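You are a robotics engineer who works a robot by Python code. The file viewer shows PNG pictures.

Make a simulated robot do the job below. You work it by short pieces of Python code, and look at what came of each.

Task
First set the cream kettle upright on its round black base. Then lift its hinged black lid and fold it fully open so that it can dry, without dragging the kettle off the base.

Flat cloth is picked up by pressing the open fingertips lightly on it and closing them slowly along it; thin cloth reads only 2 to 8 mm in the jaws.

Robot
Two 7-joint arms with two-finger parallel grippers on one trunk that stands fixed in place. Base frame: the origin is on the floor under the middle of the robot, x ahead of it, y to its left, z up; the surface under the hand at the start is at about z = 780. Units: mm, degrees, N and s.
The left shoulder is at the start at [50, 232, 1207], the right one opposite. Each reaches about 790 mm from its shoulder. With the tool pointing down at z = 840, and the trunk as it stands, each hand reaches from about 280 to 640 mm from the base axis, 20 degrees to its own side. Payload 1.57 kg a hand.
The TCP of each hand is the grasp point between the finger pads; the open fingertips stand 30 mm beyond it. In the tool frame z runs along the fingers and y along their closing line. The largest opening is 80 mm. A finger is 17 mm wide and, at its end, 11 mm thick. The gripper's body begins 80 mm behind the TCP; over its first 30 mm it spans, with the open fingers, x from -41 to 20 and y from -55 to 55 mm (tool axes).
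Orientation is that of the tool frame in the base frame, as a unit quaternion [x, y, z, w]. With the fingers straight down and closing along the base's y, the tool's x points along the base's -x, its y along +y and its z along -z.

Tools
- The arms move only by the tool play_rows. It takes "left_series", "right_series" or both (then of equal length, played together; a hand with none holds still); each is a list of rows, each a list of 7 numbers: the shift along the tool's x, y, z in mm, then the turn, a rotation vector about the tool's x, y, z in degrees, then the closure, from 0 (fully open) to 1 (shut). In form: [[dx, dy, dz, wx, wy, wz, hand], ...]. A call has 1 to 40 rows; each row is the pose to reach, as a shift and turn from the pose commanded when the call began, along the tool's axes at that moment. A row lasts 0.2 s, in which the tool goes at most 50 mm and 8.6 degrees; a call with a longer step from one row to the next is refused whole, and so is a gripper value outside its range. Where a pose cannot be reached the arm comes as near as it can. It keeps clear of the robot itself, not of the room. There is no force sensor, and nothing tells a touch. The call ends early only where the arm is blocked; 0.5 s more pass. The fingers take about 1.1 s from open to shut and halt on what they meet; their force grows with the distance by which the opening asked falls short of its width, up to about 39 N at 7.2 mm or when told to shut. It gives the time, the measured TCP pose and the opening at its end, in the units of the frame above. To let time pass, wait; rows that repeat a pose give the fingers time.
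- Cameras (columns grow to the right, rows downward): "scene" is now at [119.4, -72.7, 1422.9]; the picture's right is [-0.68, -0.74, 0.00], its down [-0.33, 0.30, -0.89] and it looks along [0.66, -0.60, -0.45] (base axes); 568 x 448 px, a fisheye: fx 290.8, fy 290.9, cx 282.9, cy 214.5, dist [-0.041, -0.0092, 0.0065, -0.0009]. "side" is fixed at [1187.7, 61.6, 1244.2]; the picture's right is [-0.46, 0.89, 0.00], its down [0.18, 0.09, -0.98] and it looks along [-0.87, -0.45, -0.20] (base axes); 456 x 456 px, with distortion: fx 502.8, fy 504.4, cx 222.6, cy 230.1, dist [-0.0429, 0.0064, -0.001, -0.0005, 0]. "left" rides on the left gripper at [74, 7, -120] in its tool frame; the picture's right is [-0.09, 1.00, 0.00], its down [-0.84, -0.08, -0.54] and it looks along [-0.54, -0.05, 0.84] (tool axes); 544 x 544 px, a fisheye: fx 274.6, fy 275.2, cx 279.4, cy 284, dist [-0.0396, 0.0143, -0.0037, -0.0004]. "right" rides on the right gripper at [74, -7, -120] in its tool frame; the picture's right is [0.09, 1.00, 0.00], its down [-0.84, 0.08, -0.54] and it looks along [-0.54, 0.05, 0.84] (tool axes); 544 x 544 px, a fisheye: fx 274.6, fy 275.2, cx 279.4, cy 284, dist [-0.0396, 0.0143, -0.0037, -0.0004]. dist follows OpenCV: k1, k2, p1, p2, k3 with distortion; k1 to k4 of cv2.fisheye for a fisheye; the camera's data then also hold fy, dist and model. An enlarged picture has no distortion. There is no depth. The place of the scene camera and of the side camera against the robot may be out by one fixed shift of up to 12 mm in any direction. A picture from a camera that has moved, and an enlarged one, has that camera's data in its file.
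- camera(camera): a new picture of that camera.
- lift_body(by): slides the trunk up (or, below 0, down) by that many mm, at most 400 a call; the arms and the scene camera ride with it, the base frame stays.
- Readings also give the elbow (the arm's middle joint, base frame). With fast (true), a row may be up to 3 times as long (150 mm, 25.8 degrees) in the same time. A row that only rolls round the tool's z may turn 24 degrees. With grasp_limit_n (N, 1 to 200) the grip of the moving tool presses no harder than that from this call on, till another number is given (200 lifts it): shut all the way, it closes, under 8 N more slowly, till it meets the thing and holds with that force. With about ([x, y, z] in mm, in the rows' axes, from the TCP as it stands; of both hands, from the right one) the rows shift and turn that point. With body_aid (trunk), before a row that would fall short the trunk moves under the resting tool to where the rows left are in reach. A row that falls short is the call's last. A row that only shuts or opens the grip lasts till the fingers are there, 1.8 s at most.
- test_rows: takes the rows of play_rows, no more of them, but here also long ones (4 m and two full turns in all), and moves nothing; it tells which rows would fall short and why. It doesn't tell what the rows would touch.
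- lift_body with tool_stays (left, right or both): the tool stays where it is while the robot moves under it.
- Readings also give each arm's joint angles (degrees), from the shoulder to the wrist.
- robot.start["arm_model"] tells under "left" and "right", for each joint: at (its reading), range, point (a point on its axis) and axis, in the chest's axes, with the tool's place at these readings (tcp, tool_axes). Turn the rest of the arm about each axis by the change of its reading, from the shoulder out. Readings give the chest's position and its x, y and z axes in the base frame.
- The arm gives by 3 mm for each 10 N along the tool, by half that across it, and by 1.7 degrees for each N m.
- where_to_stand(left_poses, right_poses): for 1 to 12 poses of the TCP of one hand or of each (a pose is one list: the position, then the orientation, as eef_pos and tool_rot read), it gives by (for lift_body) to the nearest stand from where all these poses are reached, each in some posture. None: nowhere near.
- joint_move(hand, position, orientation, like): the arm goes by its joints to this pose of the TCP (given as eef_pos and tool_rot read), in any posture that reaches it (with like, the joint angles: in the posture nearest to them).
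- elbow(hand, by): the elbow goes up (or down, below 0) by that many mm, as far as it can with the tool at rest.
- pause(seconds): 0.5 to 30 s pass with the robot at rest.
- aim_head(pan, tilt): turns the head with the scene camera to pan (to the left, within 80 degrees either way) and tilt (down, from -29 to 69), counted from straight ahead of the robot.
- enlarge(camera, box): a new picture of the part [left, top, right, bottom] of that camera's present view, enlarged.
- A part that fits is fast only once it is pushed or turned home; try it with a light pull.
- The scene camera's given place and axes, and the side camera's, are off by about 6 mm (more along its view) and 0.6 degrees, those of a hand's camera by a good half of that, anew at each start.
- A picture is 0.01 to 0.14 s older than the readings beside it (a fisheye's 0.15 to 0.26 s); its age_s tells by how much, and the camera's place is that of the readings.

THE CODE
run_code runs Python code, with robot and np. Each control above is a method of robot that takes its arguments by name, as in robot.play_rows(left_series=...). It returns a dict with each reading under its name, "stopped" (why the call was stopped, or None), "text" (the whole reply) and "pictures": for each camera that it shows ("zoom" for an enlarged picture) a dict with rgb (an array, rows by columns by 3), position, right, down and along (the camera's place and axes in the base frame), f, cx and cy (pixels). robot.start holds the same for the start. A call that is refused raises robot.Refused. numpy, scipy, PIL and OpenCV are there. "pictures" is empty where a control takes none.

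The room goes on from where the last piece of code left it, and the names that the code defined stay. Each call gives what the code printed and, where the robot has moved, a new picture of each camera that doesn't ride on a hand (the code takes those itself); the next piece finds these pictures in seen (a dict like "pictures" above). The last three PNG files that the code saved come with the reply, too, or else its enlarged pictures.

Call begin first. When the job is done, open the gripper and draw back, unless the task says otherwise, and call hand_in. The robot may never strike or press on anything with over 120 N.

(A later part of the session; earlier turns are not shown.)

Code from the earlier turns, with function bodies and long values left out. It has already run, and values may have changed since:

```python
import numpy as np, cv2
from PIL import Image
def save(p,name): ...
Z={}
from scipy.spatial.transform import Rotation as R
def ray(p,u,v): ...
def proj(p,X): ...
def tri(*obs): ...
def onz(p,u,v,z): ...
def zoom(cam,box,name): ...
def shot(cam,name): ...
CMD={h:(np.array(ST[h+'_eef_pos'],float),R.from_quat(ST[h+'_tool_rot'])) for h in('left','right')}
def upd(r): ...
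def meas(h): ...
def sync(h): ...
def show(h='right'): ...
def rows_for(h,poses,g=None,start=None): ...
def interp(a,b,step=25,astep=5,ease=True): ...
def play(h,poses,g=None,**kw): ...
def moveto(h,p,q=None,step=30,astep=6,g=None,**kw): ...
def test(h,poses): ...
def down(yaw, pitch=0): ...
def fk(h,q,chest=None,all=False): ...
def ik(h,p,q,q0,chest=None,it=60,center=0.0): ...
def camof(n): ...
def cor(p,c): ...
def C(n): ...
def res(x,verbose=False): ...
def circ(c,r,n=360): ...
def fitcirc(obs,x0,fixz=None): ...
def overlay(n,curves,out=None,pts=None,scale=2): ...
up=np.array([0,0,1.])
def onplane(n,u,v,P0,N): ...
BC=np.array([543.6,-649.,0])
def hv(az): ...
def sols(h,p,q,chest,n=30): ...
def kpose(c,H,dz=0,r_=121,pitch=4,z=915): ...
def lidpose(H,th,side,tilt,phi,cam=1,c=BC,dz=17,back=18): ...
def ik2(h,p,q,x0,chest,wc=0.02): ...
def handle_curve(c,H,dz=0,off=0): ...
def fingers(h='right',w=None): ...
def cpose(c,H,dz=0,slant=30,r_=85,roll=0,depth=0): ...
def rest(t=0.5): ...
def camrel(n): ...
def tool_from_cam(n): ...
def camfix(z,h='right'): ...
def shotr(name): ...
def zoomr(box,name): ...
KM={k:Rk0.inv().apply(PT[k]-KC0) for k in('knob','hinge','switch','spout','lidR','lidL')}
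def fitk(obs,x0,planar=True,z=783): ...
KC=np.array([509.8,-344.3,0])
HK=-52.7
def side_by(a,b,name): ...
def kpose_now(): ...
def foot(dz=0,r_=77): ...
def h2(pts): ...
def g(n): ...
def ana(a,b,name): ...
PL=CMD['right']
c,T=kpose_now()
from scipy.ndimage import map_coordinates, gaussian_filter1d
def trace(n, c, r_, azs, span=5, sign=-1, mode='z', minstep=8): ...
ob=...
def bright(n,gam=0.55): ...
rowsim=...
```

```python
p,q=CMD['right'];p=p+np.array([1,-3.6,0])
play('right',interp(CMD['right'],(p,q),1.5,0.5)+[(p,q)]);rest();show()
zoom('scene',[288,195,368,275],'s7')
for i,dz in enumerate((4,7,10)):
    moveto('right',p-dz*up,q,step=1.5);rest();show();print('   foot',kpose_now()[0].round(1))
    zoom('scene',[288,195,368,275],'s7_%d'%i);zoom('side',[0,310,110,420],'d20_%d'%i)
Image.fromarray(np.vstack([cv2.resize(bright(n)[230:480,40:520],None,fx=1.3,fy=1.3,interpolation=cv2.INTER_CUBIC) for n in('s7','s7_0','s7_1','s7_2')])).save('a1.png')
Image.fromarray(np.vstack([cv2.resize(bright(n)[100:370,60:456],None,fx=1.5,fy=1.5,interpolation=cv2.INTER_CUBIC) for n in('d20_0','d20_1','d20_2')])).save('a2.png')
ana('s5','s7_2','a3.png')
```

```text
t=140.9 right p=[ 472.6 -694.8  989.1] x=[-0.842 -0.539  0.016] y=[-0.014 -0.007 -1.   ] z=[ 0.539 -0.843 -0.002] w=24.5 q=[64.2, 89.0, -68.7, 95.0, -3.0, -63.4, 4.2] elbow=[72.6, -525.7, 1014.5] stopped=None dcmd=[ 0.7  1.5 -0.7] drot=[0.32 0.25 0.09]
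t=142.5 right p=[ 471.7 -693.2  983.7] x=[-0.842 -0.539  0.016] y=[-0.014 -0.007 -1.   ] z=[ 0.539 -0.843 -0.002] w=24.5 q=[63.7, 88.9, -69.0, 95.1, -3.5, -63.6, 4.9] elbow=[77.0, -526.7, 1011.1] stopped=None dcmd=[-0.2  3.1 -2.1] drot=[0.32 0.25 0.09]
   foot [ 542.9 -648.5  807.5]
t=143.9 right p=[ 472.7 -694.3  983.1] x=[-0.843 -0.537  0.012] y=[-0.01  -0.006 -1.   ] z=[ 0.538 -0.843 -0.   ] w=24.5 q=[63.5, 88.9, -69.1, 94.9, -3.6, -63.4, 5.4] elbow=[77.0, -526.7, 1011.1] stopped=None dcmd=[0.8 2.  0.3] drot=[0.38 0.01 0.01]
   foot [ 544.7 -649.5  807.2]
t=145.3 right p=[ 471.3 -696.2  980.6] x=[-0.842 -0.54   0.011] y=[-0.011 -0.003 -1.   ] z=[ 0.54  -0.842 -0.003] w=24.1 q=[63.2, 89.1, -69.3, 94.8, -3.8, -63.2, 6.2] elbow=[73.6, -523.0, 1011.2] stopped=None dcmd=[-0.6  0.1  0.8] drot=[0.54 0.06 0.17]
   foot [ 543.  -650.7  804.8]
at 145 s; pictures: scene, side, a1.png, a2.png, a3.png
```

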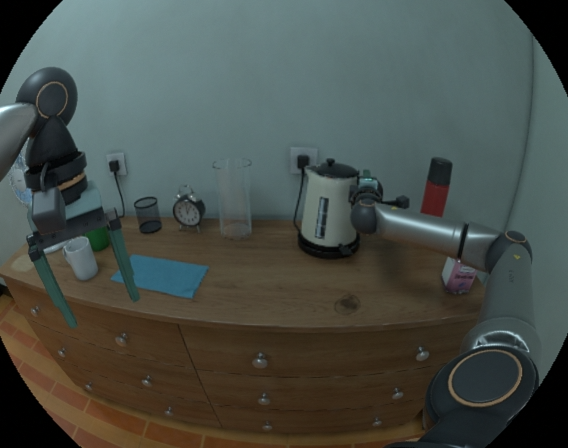

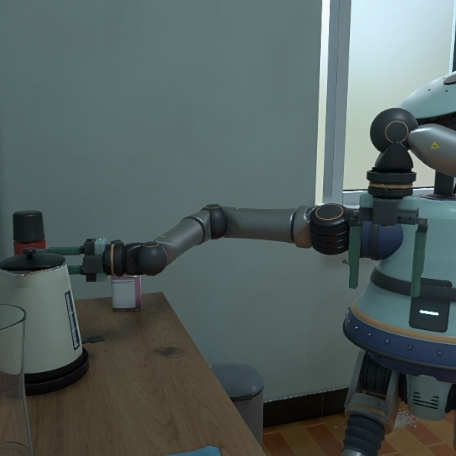

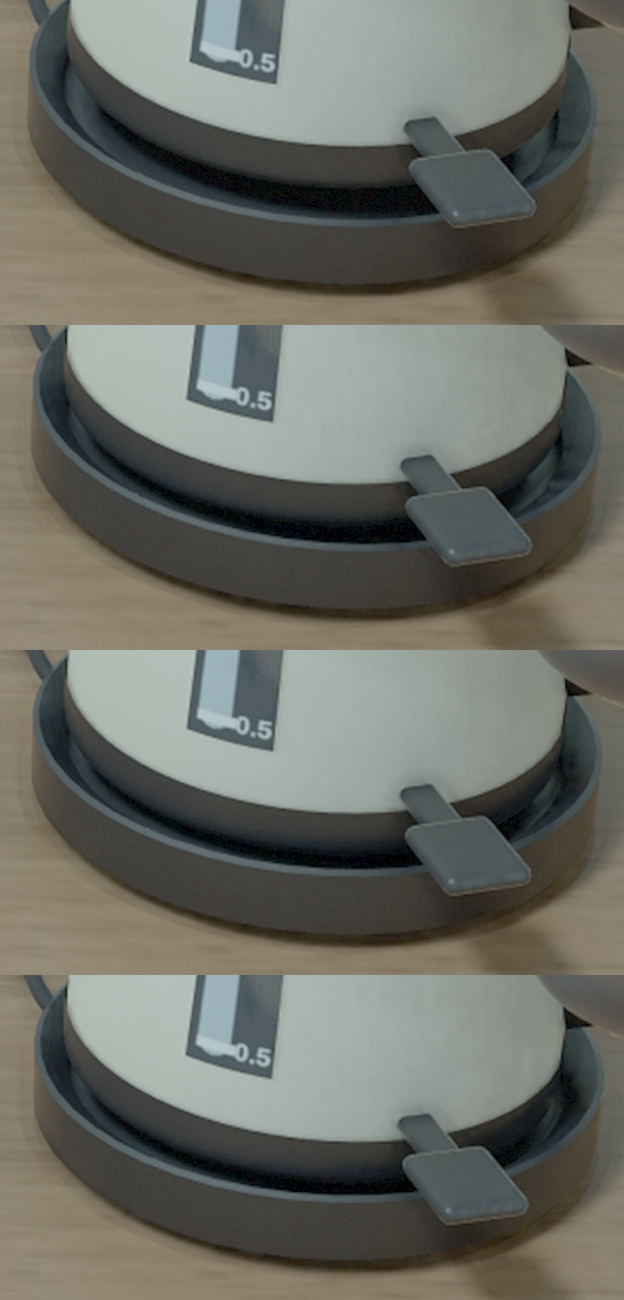

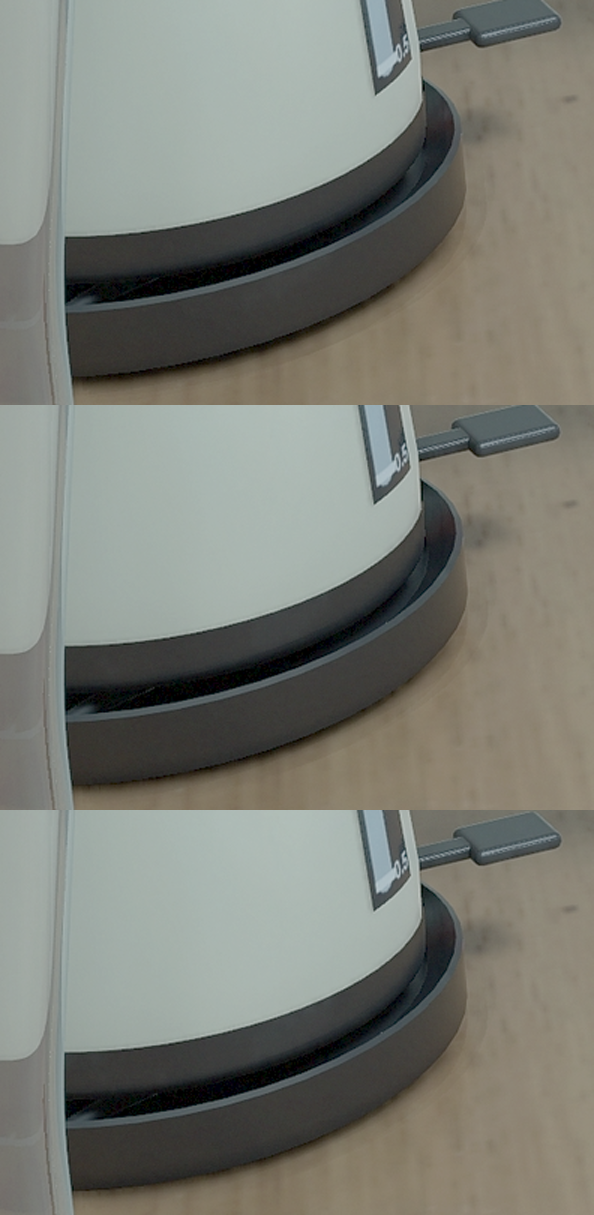

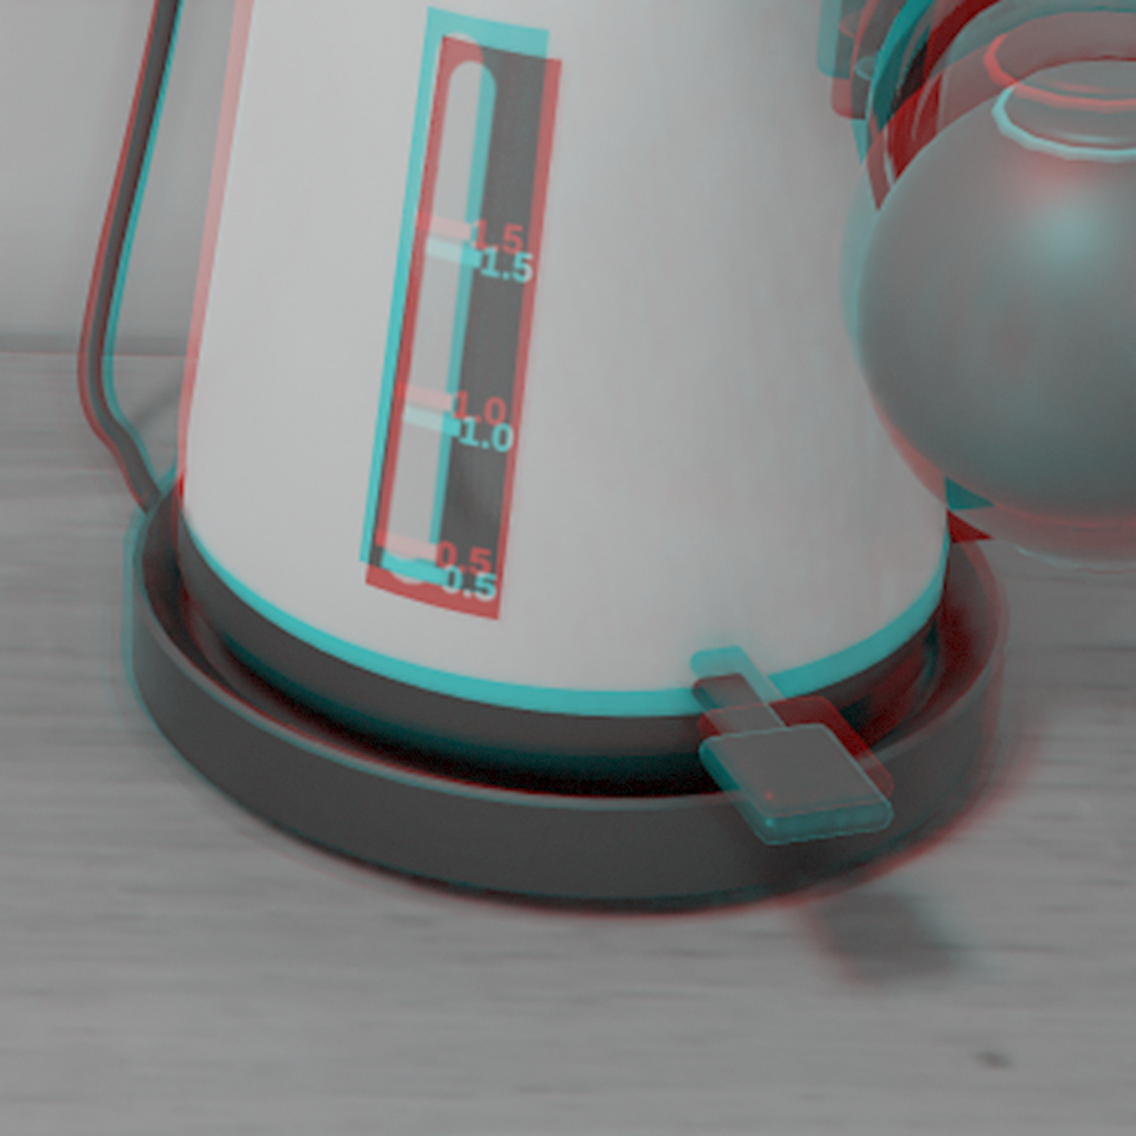

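```python
rest(3);show()
zoom('scene',[288,195,368,275],'s8');ana('s7_2','s8','a1.png')
zoom('scene',[290,205,330,245],'s9');Image.fromarray(cv2.resize(bright('s9'),None,fx=1.5,fy=1.5)).save('a2.png')
zoomr([440,255,544,470],'v27k');overlay('v27k',[circ(BC+807.5*up,89.3),foot(15,78.5)])
```

```text
t=148.3 right p=[ 471.4 -696.2  980.6] x=[-0.842 -0.54   0.011] y=[-0.011 -0.003 -1.   ] z=[ 0.54  -0.842 -0.003] w=24.1 q=[63.2, 89.1, -69.3, 94.8, -3.8, -63.2, 6.1] elbow=[73.6, -523.0, 1011.2] stopped=None dcmd=[-0.5  0.1  0.8] drot=[0.54 0.06 0.17]
at 148 s; pictures: scene, side, a2.png, v27k.png, v27k_o.png
```

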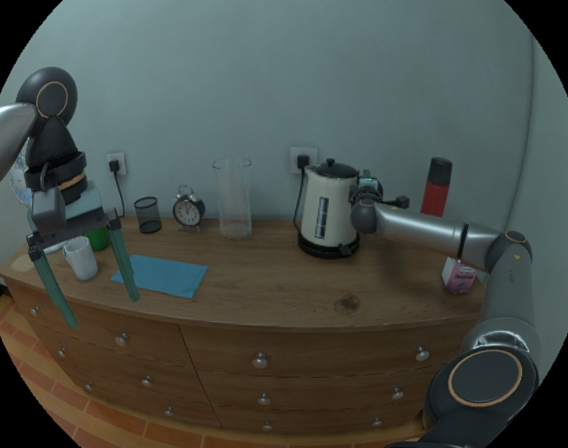

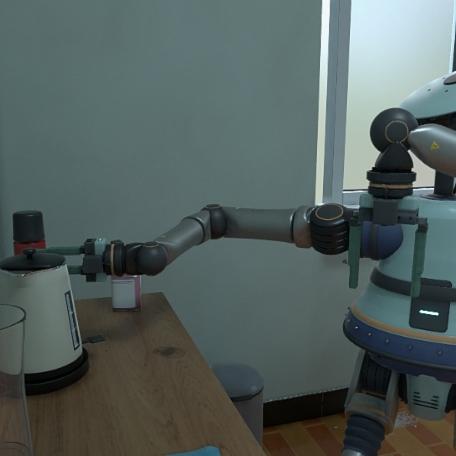

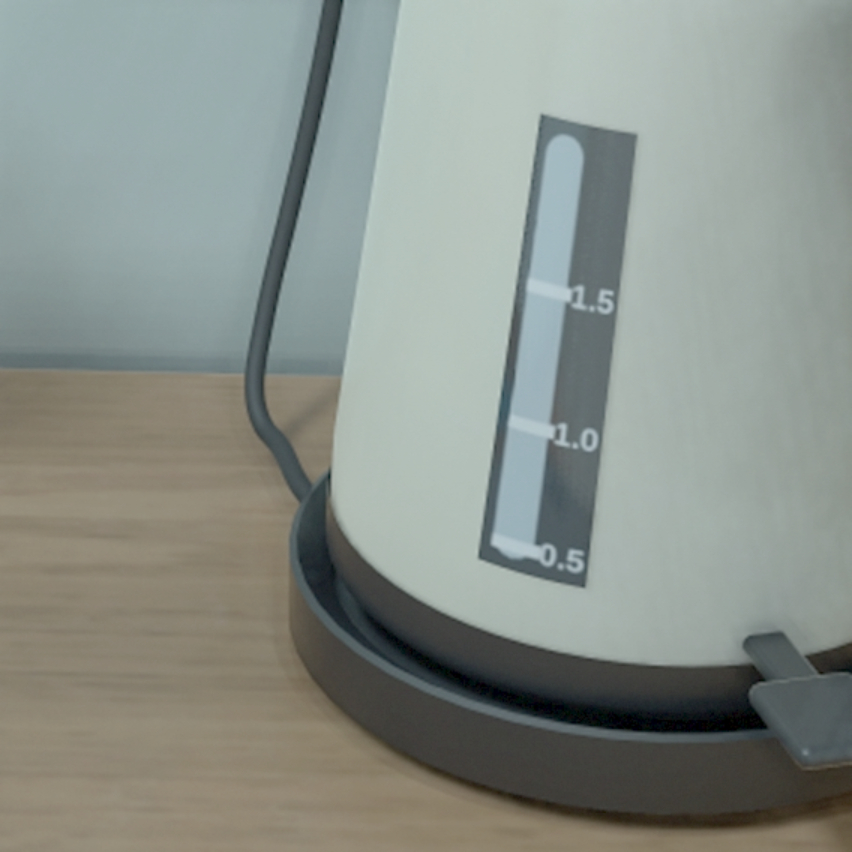

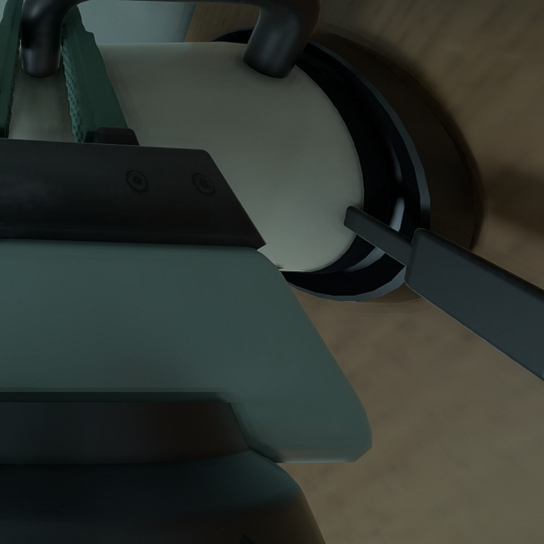

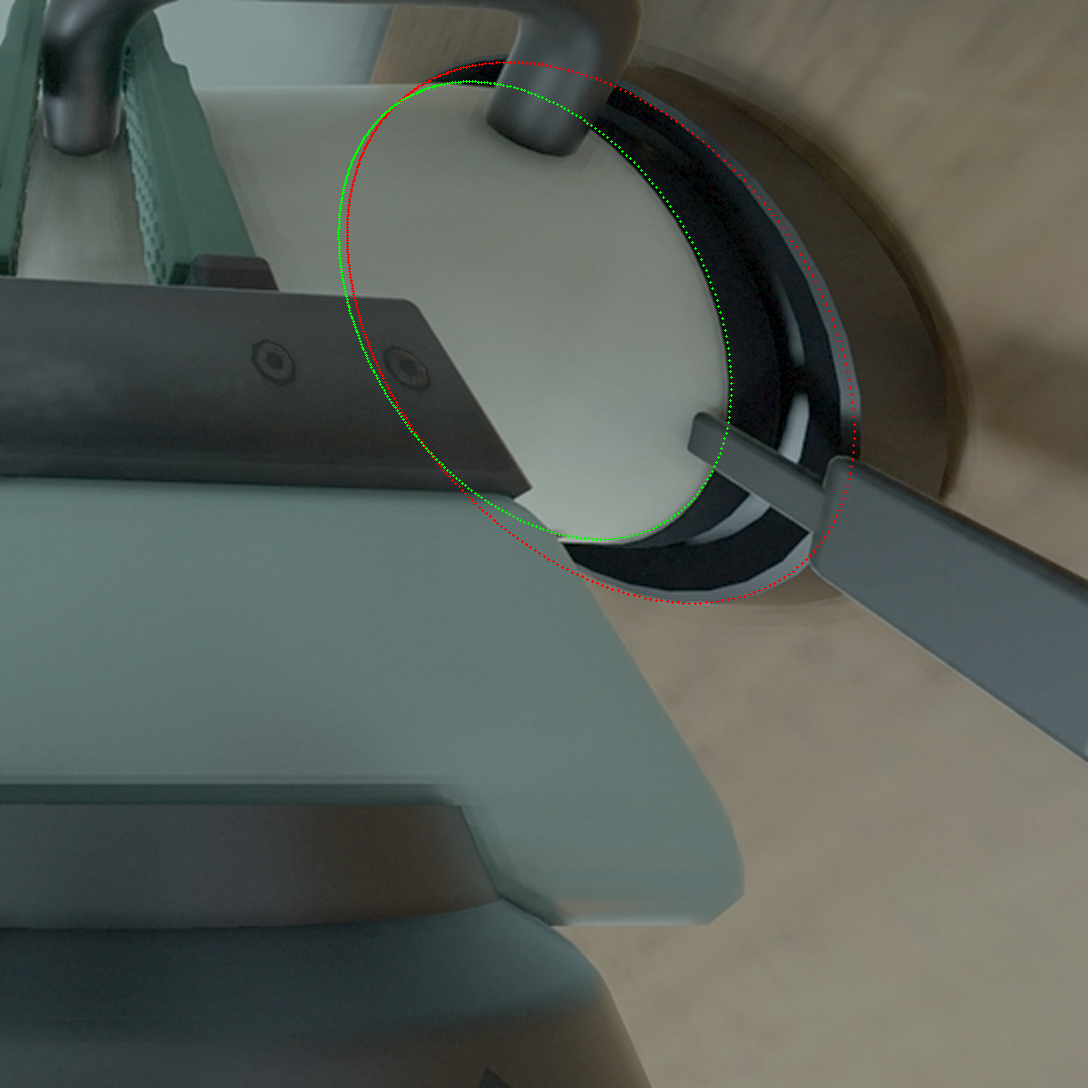

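View /workdir/runs/start0/a1.png

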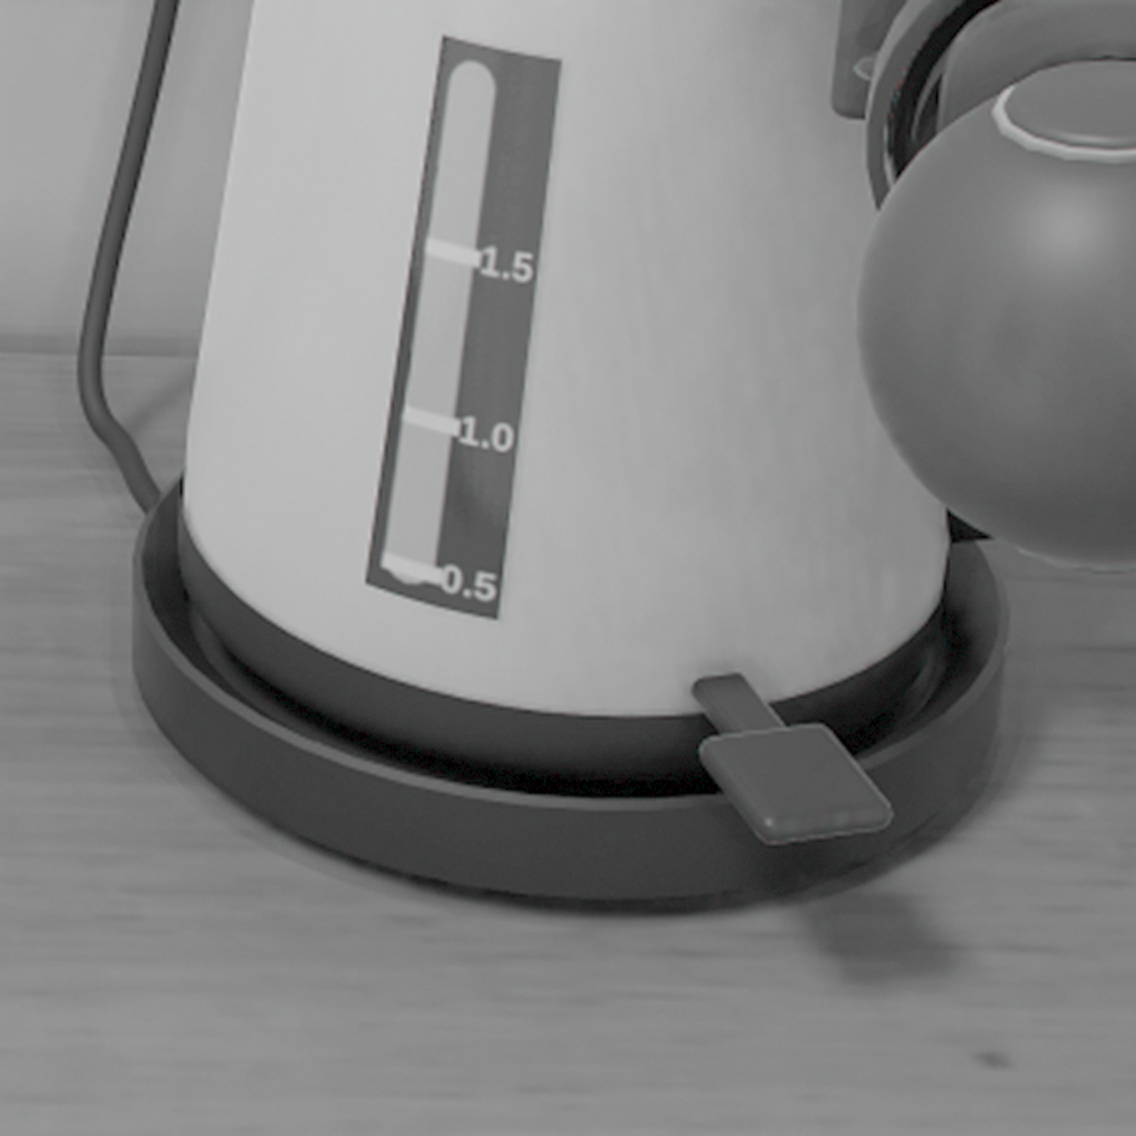

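```python
zoom('side',[0,240,160,400],'d21');zoom('scene',[285,145,385,265],'s10')
c,T=kpose_now();Rk=T*R.from_euler('z',HK,degrees=True)
def kmodel(c,Rk):
    return [c+Rk.apply(circ([0,0,15],78.5)),c+Rk.apply(circ([0,0,201],59)),c+Rk.apply(np.array([KM[k] for k in KM])),c+Rk.apply(circ([-13.1,0,222],11.5,40))]
overlay('d21',[circ(BC+807.5*up,89.3)]+kmodel(c,Rk));overlay('s10',[circ(BC+807.5*up,89.3)]+kmodel(c,Rk))
```

```text
at 148 s; pictures: s10.png, d21_o.png, s10_o.png
```

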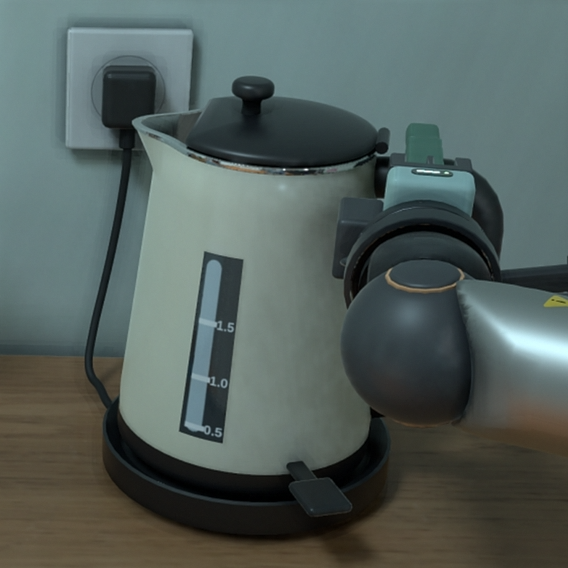

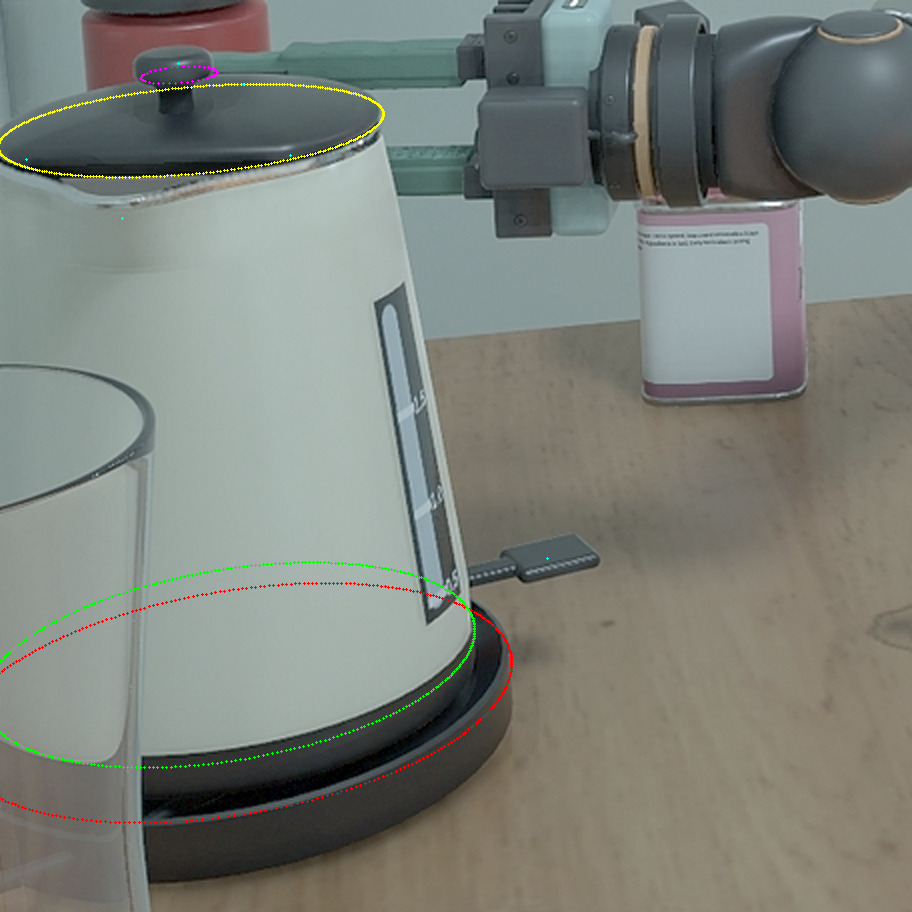

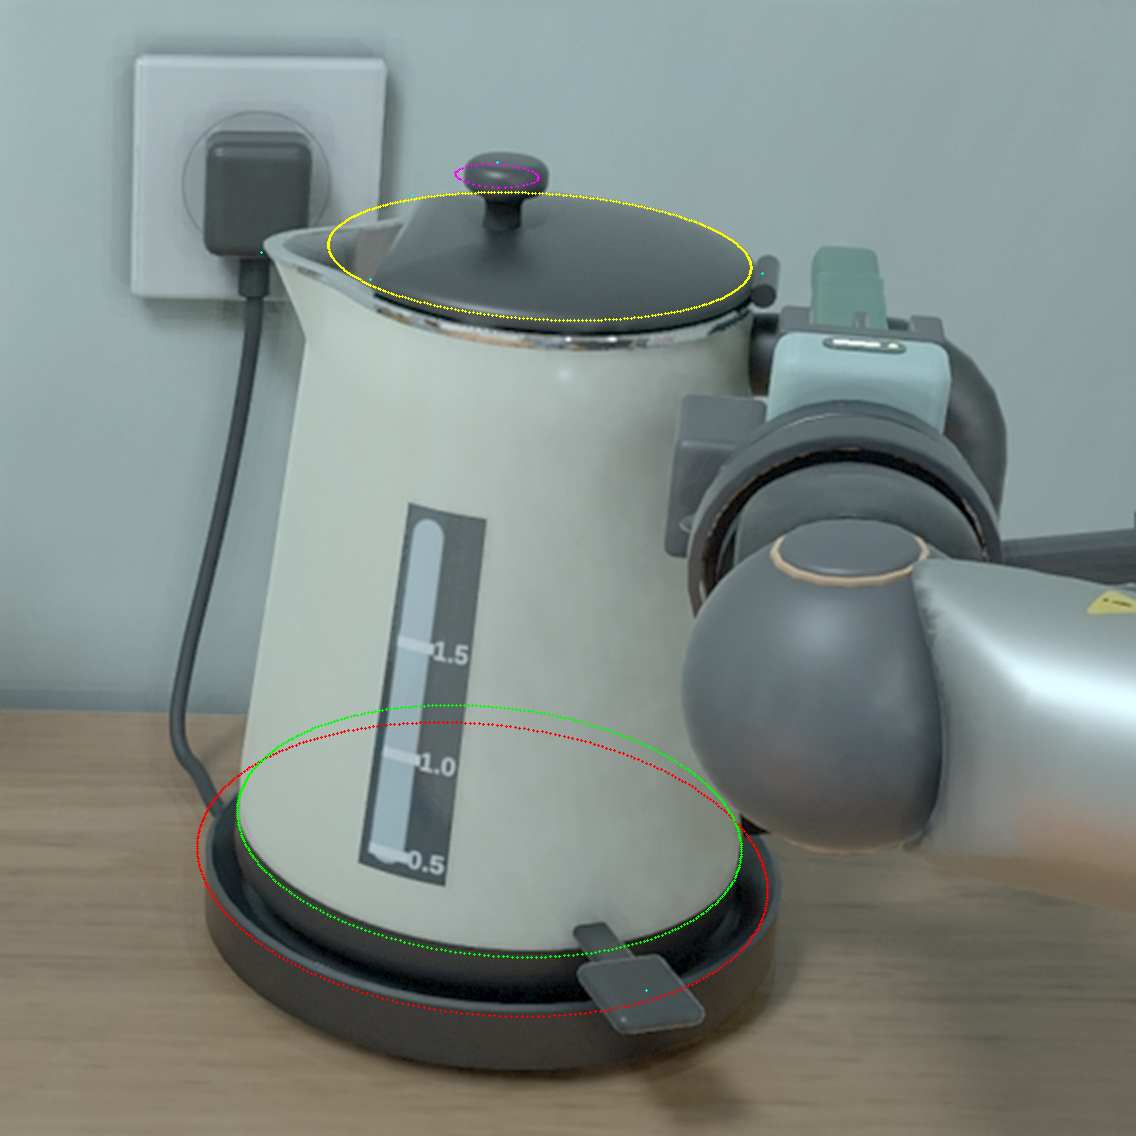

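```python
PL=CMD['right']
moveto('right',PL[0]+75*up,PL[1],step=8);rest(1);show()
zoom('scene',[288,195,368,275],'s11');zoom('side',[0,320,110,430],'d22');shotr('v28')
ana('d2','d22','a1.png');ana('s3','s11','a2.png')
Image.fromarray(np.hstack([cv2.resize(bright('s11'),(760,760)),cv2.resize(bright('d22'),(760,760))])).save('a3.png')
```

```text
t=152.5 right p=[ 472.8 -696.2 1053.4] x=[-0.841 -0.54   0.014] y=[-0.013 -0.005 -1.   ] z=[ 0.54  -0.842 -0.003] w=24.1 q=[69.4, 88.5, -61.5, 94.2, 4.1, -63.3, -9.7] elbow=[79.8, -526.3, 1015.4] stopped=None dcmd=[ 0.9  0.1 -1.4] drot=[0.42 0.19 0.19]
at 153 s; pictures: scene, side, a1.png, a2.png, a3.png
```

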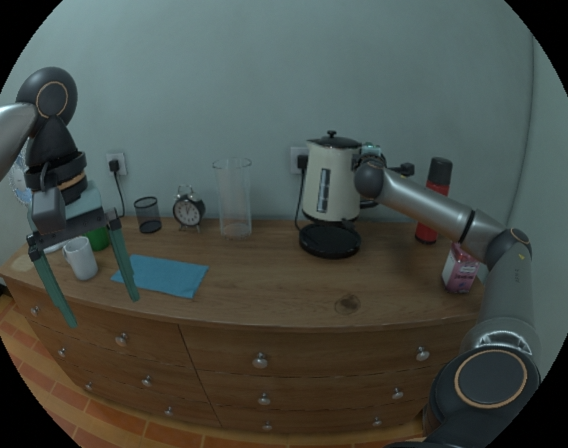

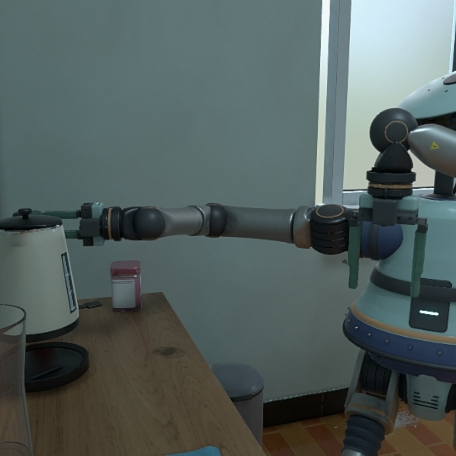

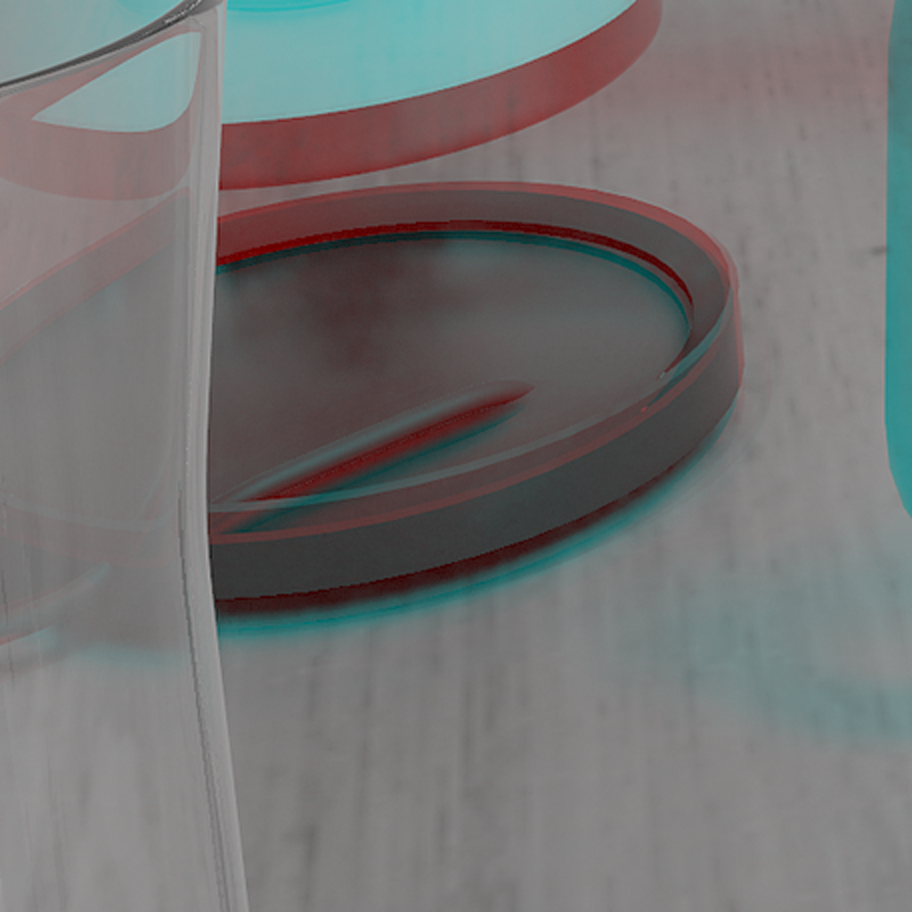

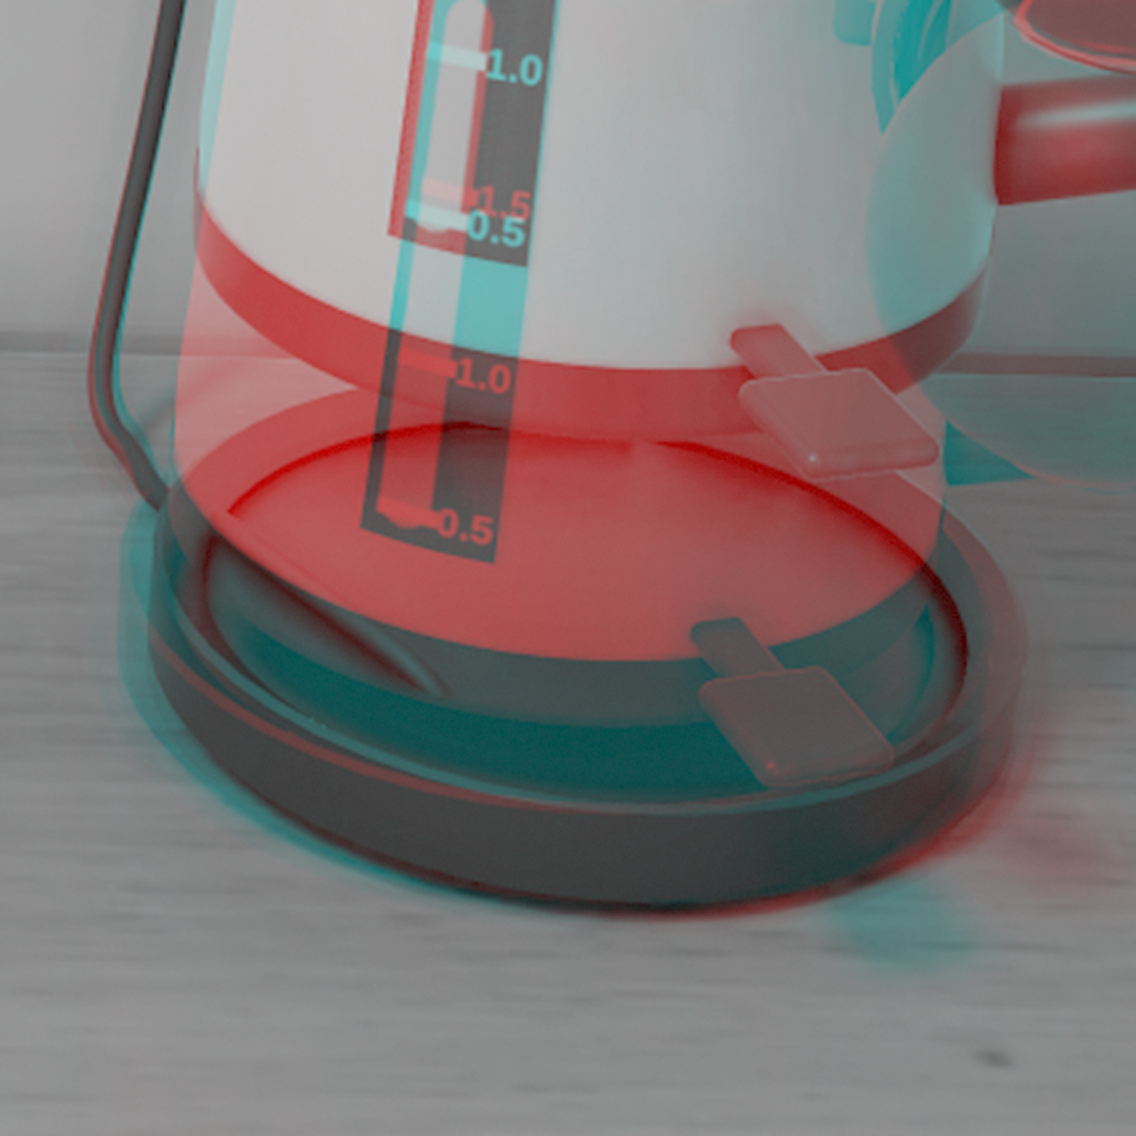

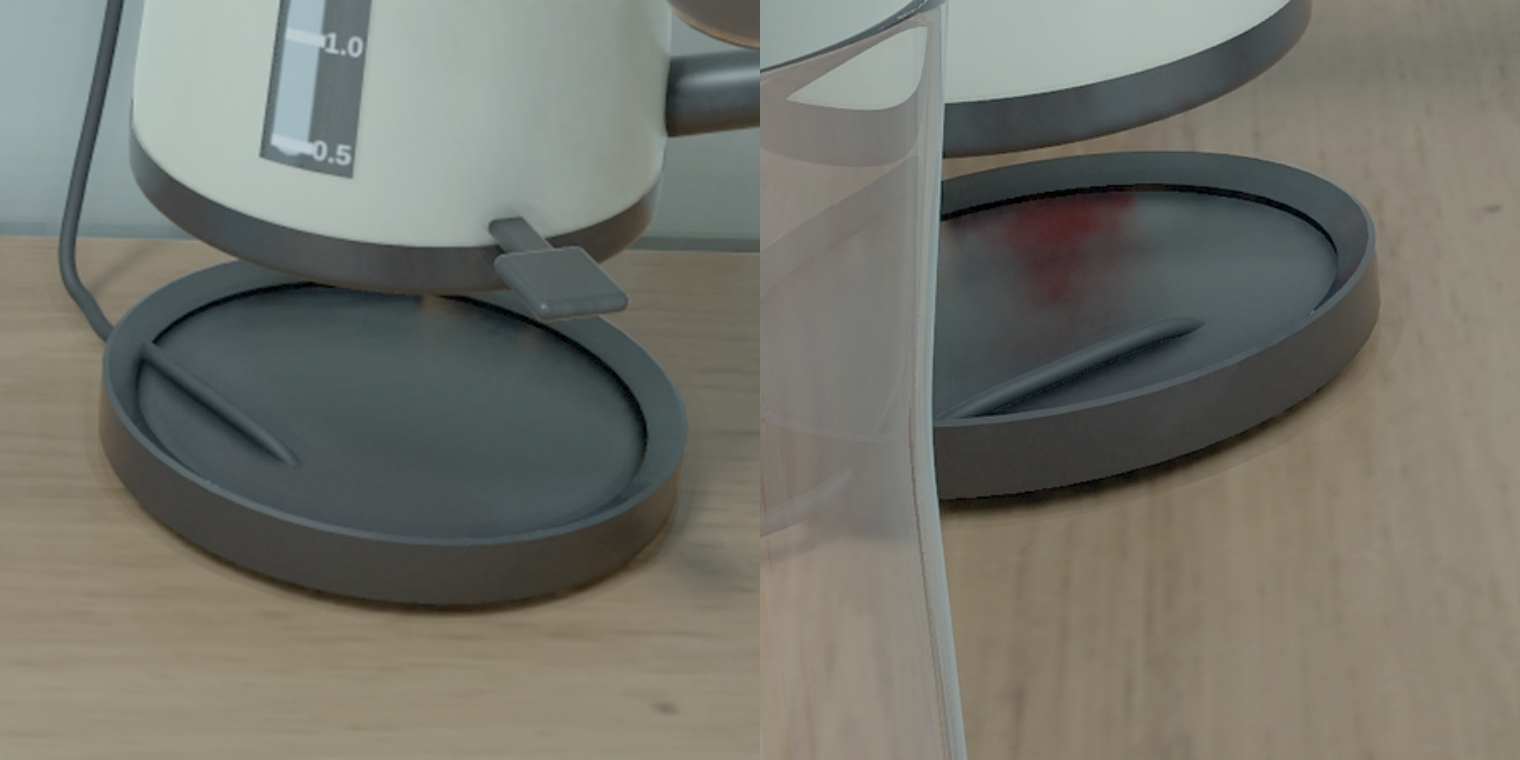

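```python
rest(1.5)
zoom('scene',[288,195,368,275],'s12');zoom('side',[0,320,110,430],'d23')
ana('d22','d23','a1.png');ana('s11','s12','a2.png')
```

```text
at 154 s; pictures: scene, side, d23.png, a1.png, a2.png
```

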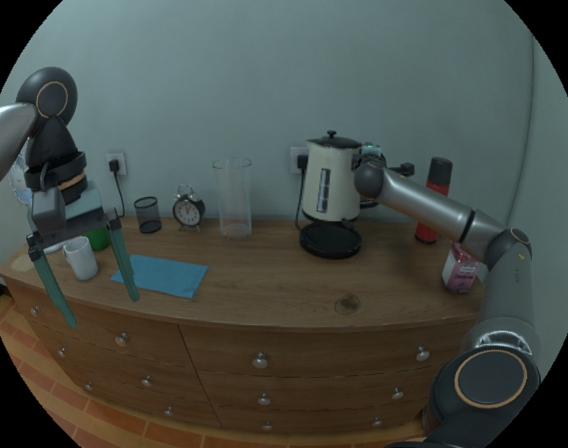

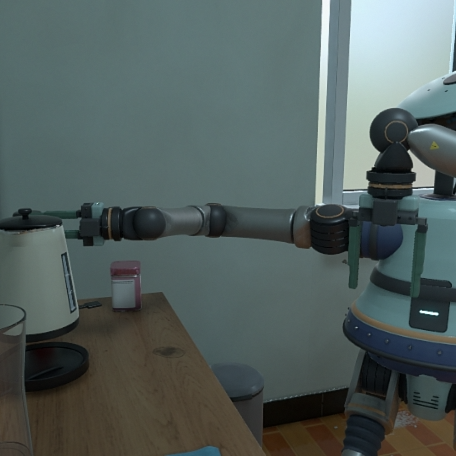

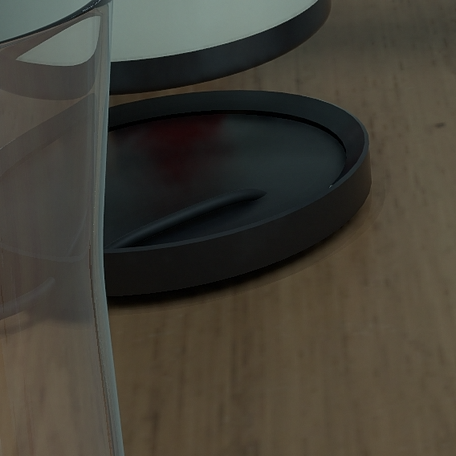

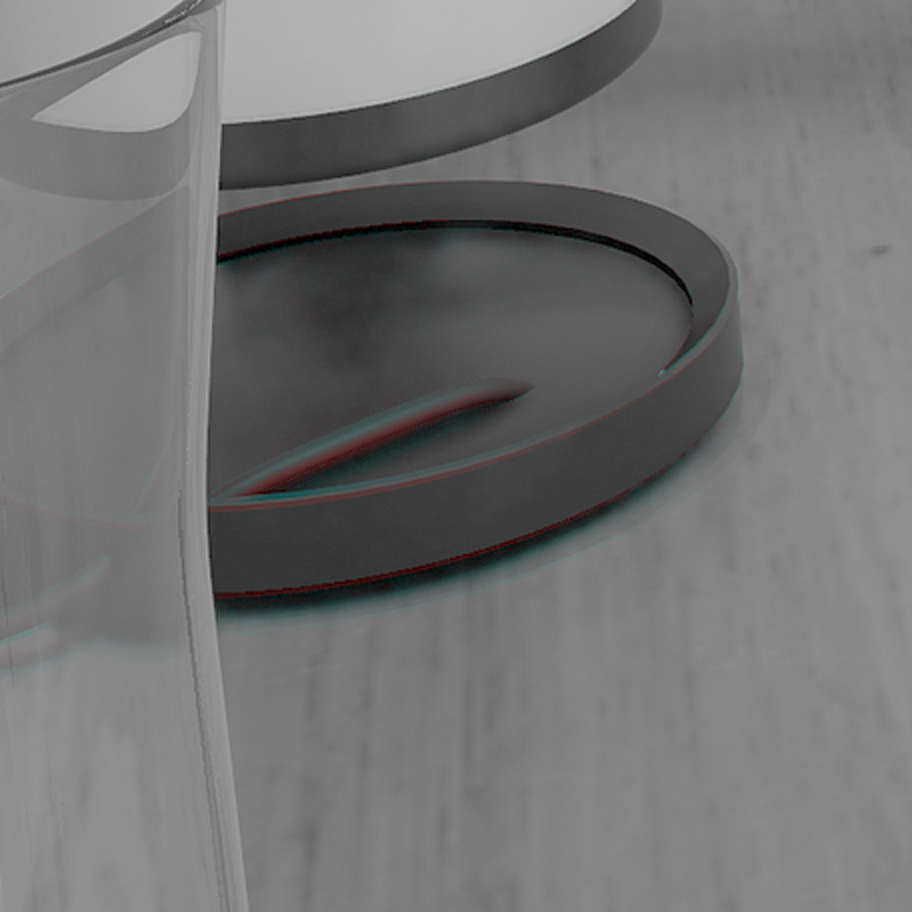

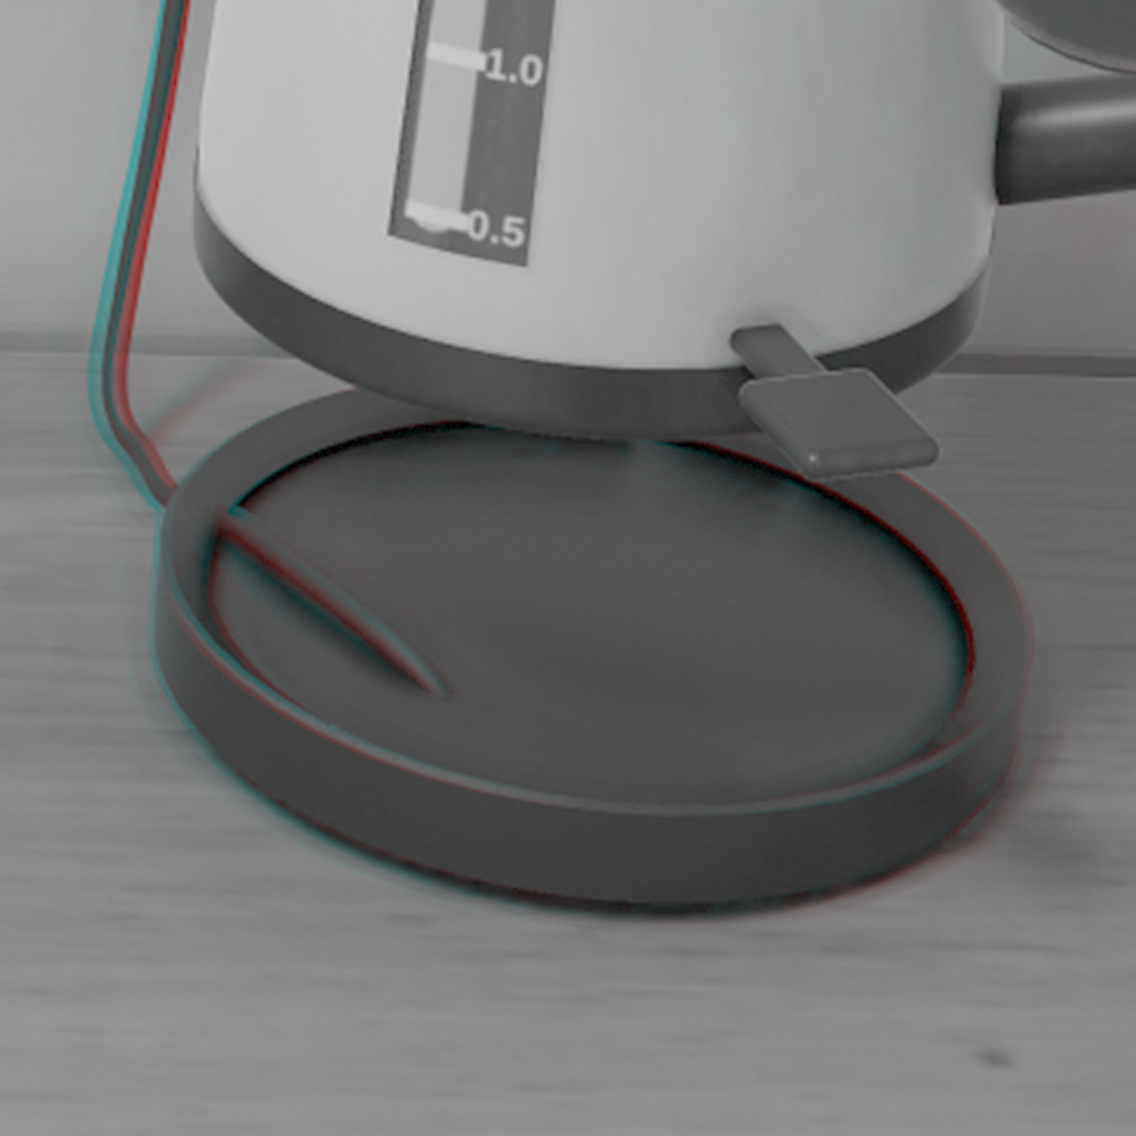

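```python
p,q=PL;p=p+np.array([-8,-5.8,0])
P=interp(CMD['right'],(p+9*up,q),12,5)
play('right',P+[P[-1]]);show();print(kpose_now()[0].round(1))
zoom('scene',[288,195,368,275],'s13');zoom('side',[0,310,110,420],'d24');zoomr([440,255,544,470],'v29k')
BC2=BC+np.array([-8,-5.8,0]);cur=[circ(BC2+807.5*up,89.3),circ(BC2+828*up,78.3)]
overlay('s13',cur);overlay('d24',cur);overlay('v29k',cur)
```

```text
t=156.6 right p=[ 464.2 -701.   986.3] x=[-0.841 -0.54   0.014] y=[-0.013 -0.005 -1.   ] z=[ 0.54  -0.842 -0.003] w=24.1 q=[61.8, 90.6, -67.2, 95.2, -3.1, -62.2, 5.3] elbow=[65.2, -527.3, 1016.1] stopped=None dcmd=[ 0.3  1.1 -2.5] drot=[0.42 0.19 0.19]
[ 535.5 -655.9  810.2]
at 157 s; pictures: scene, side, s13_o.png, d24_o.png, v29k_o.png
```

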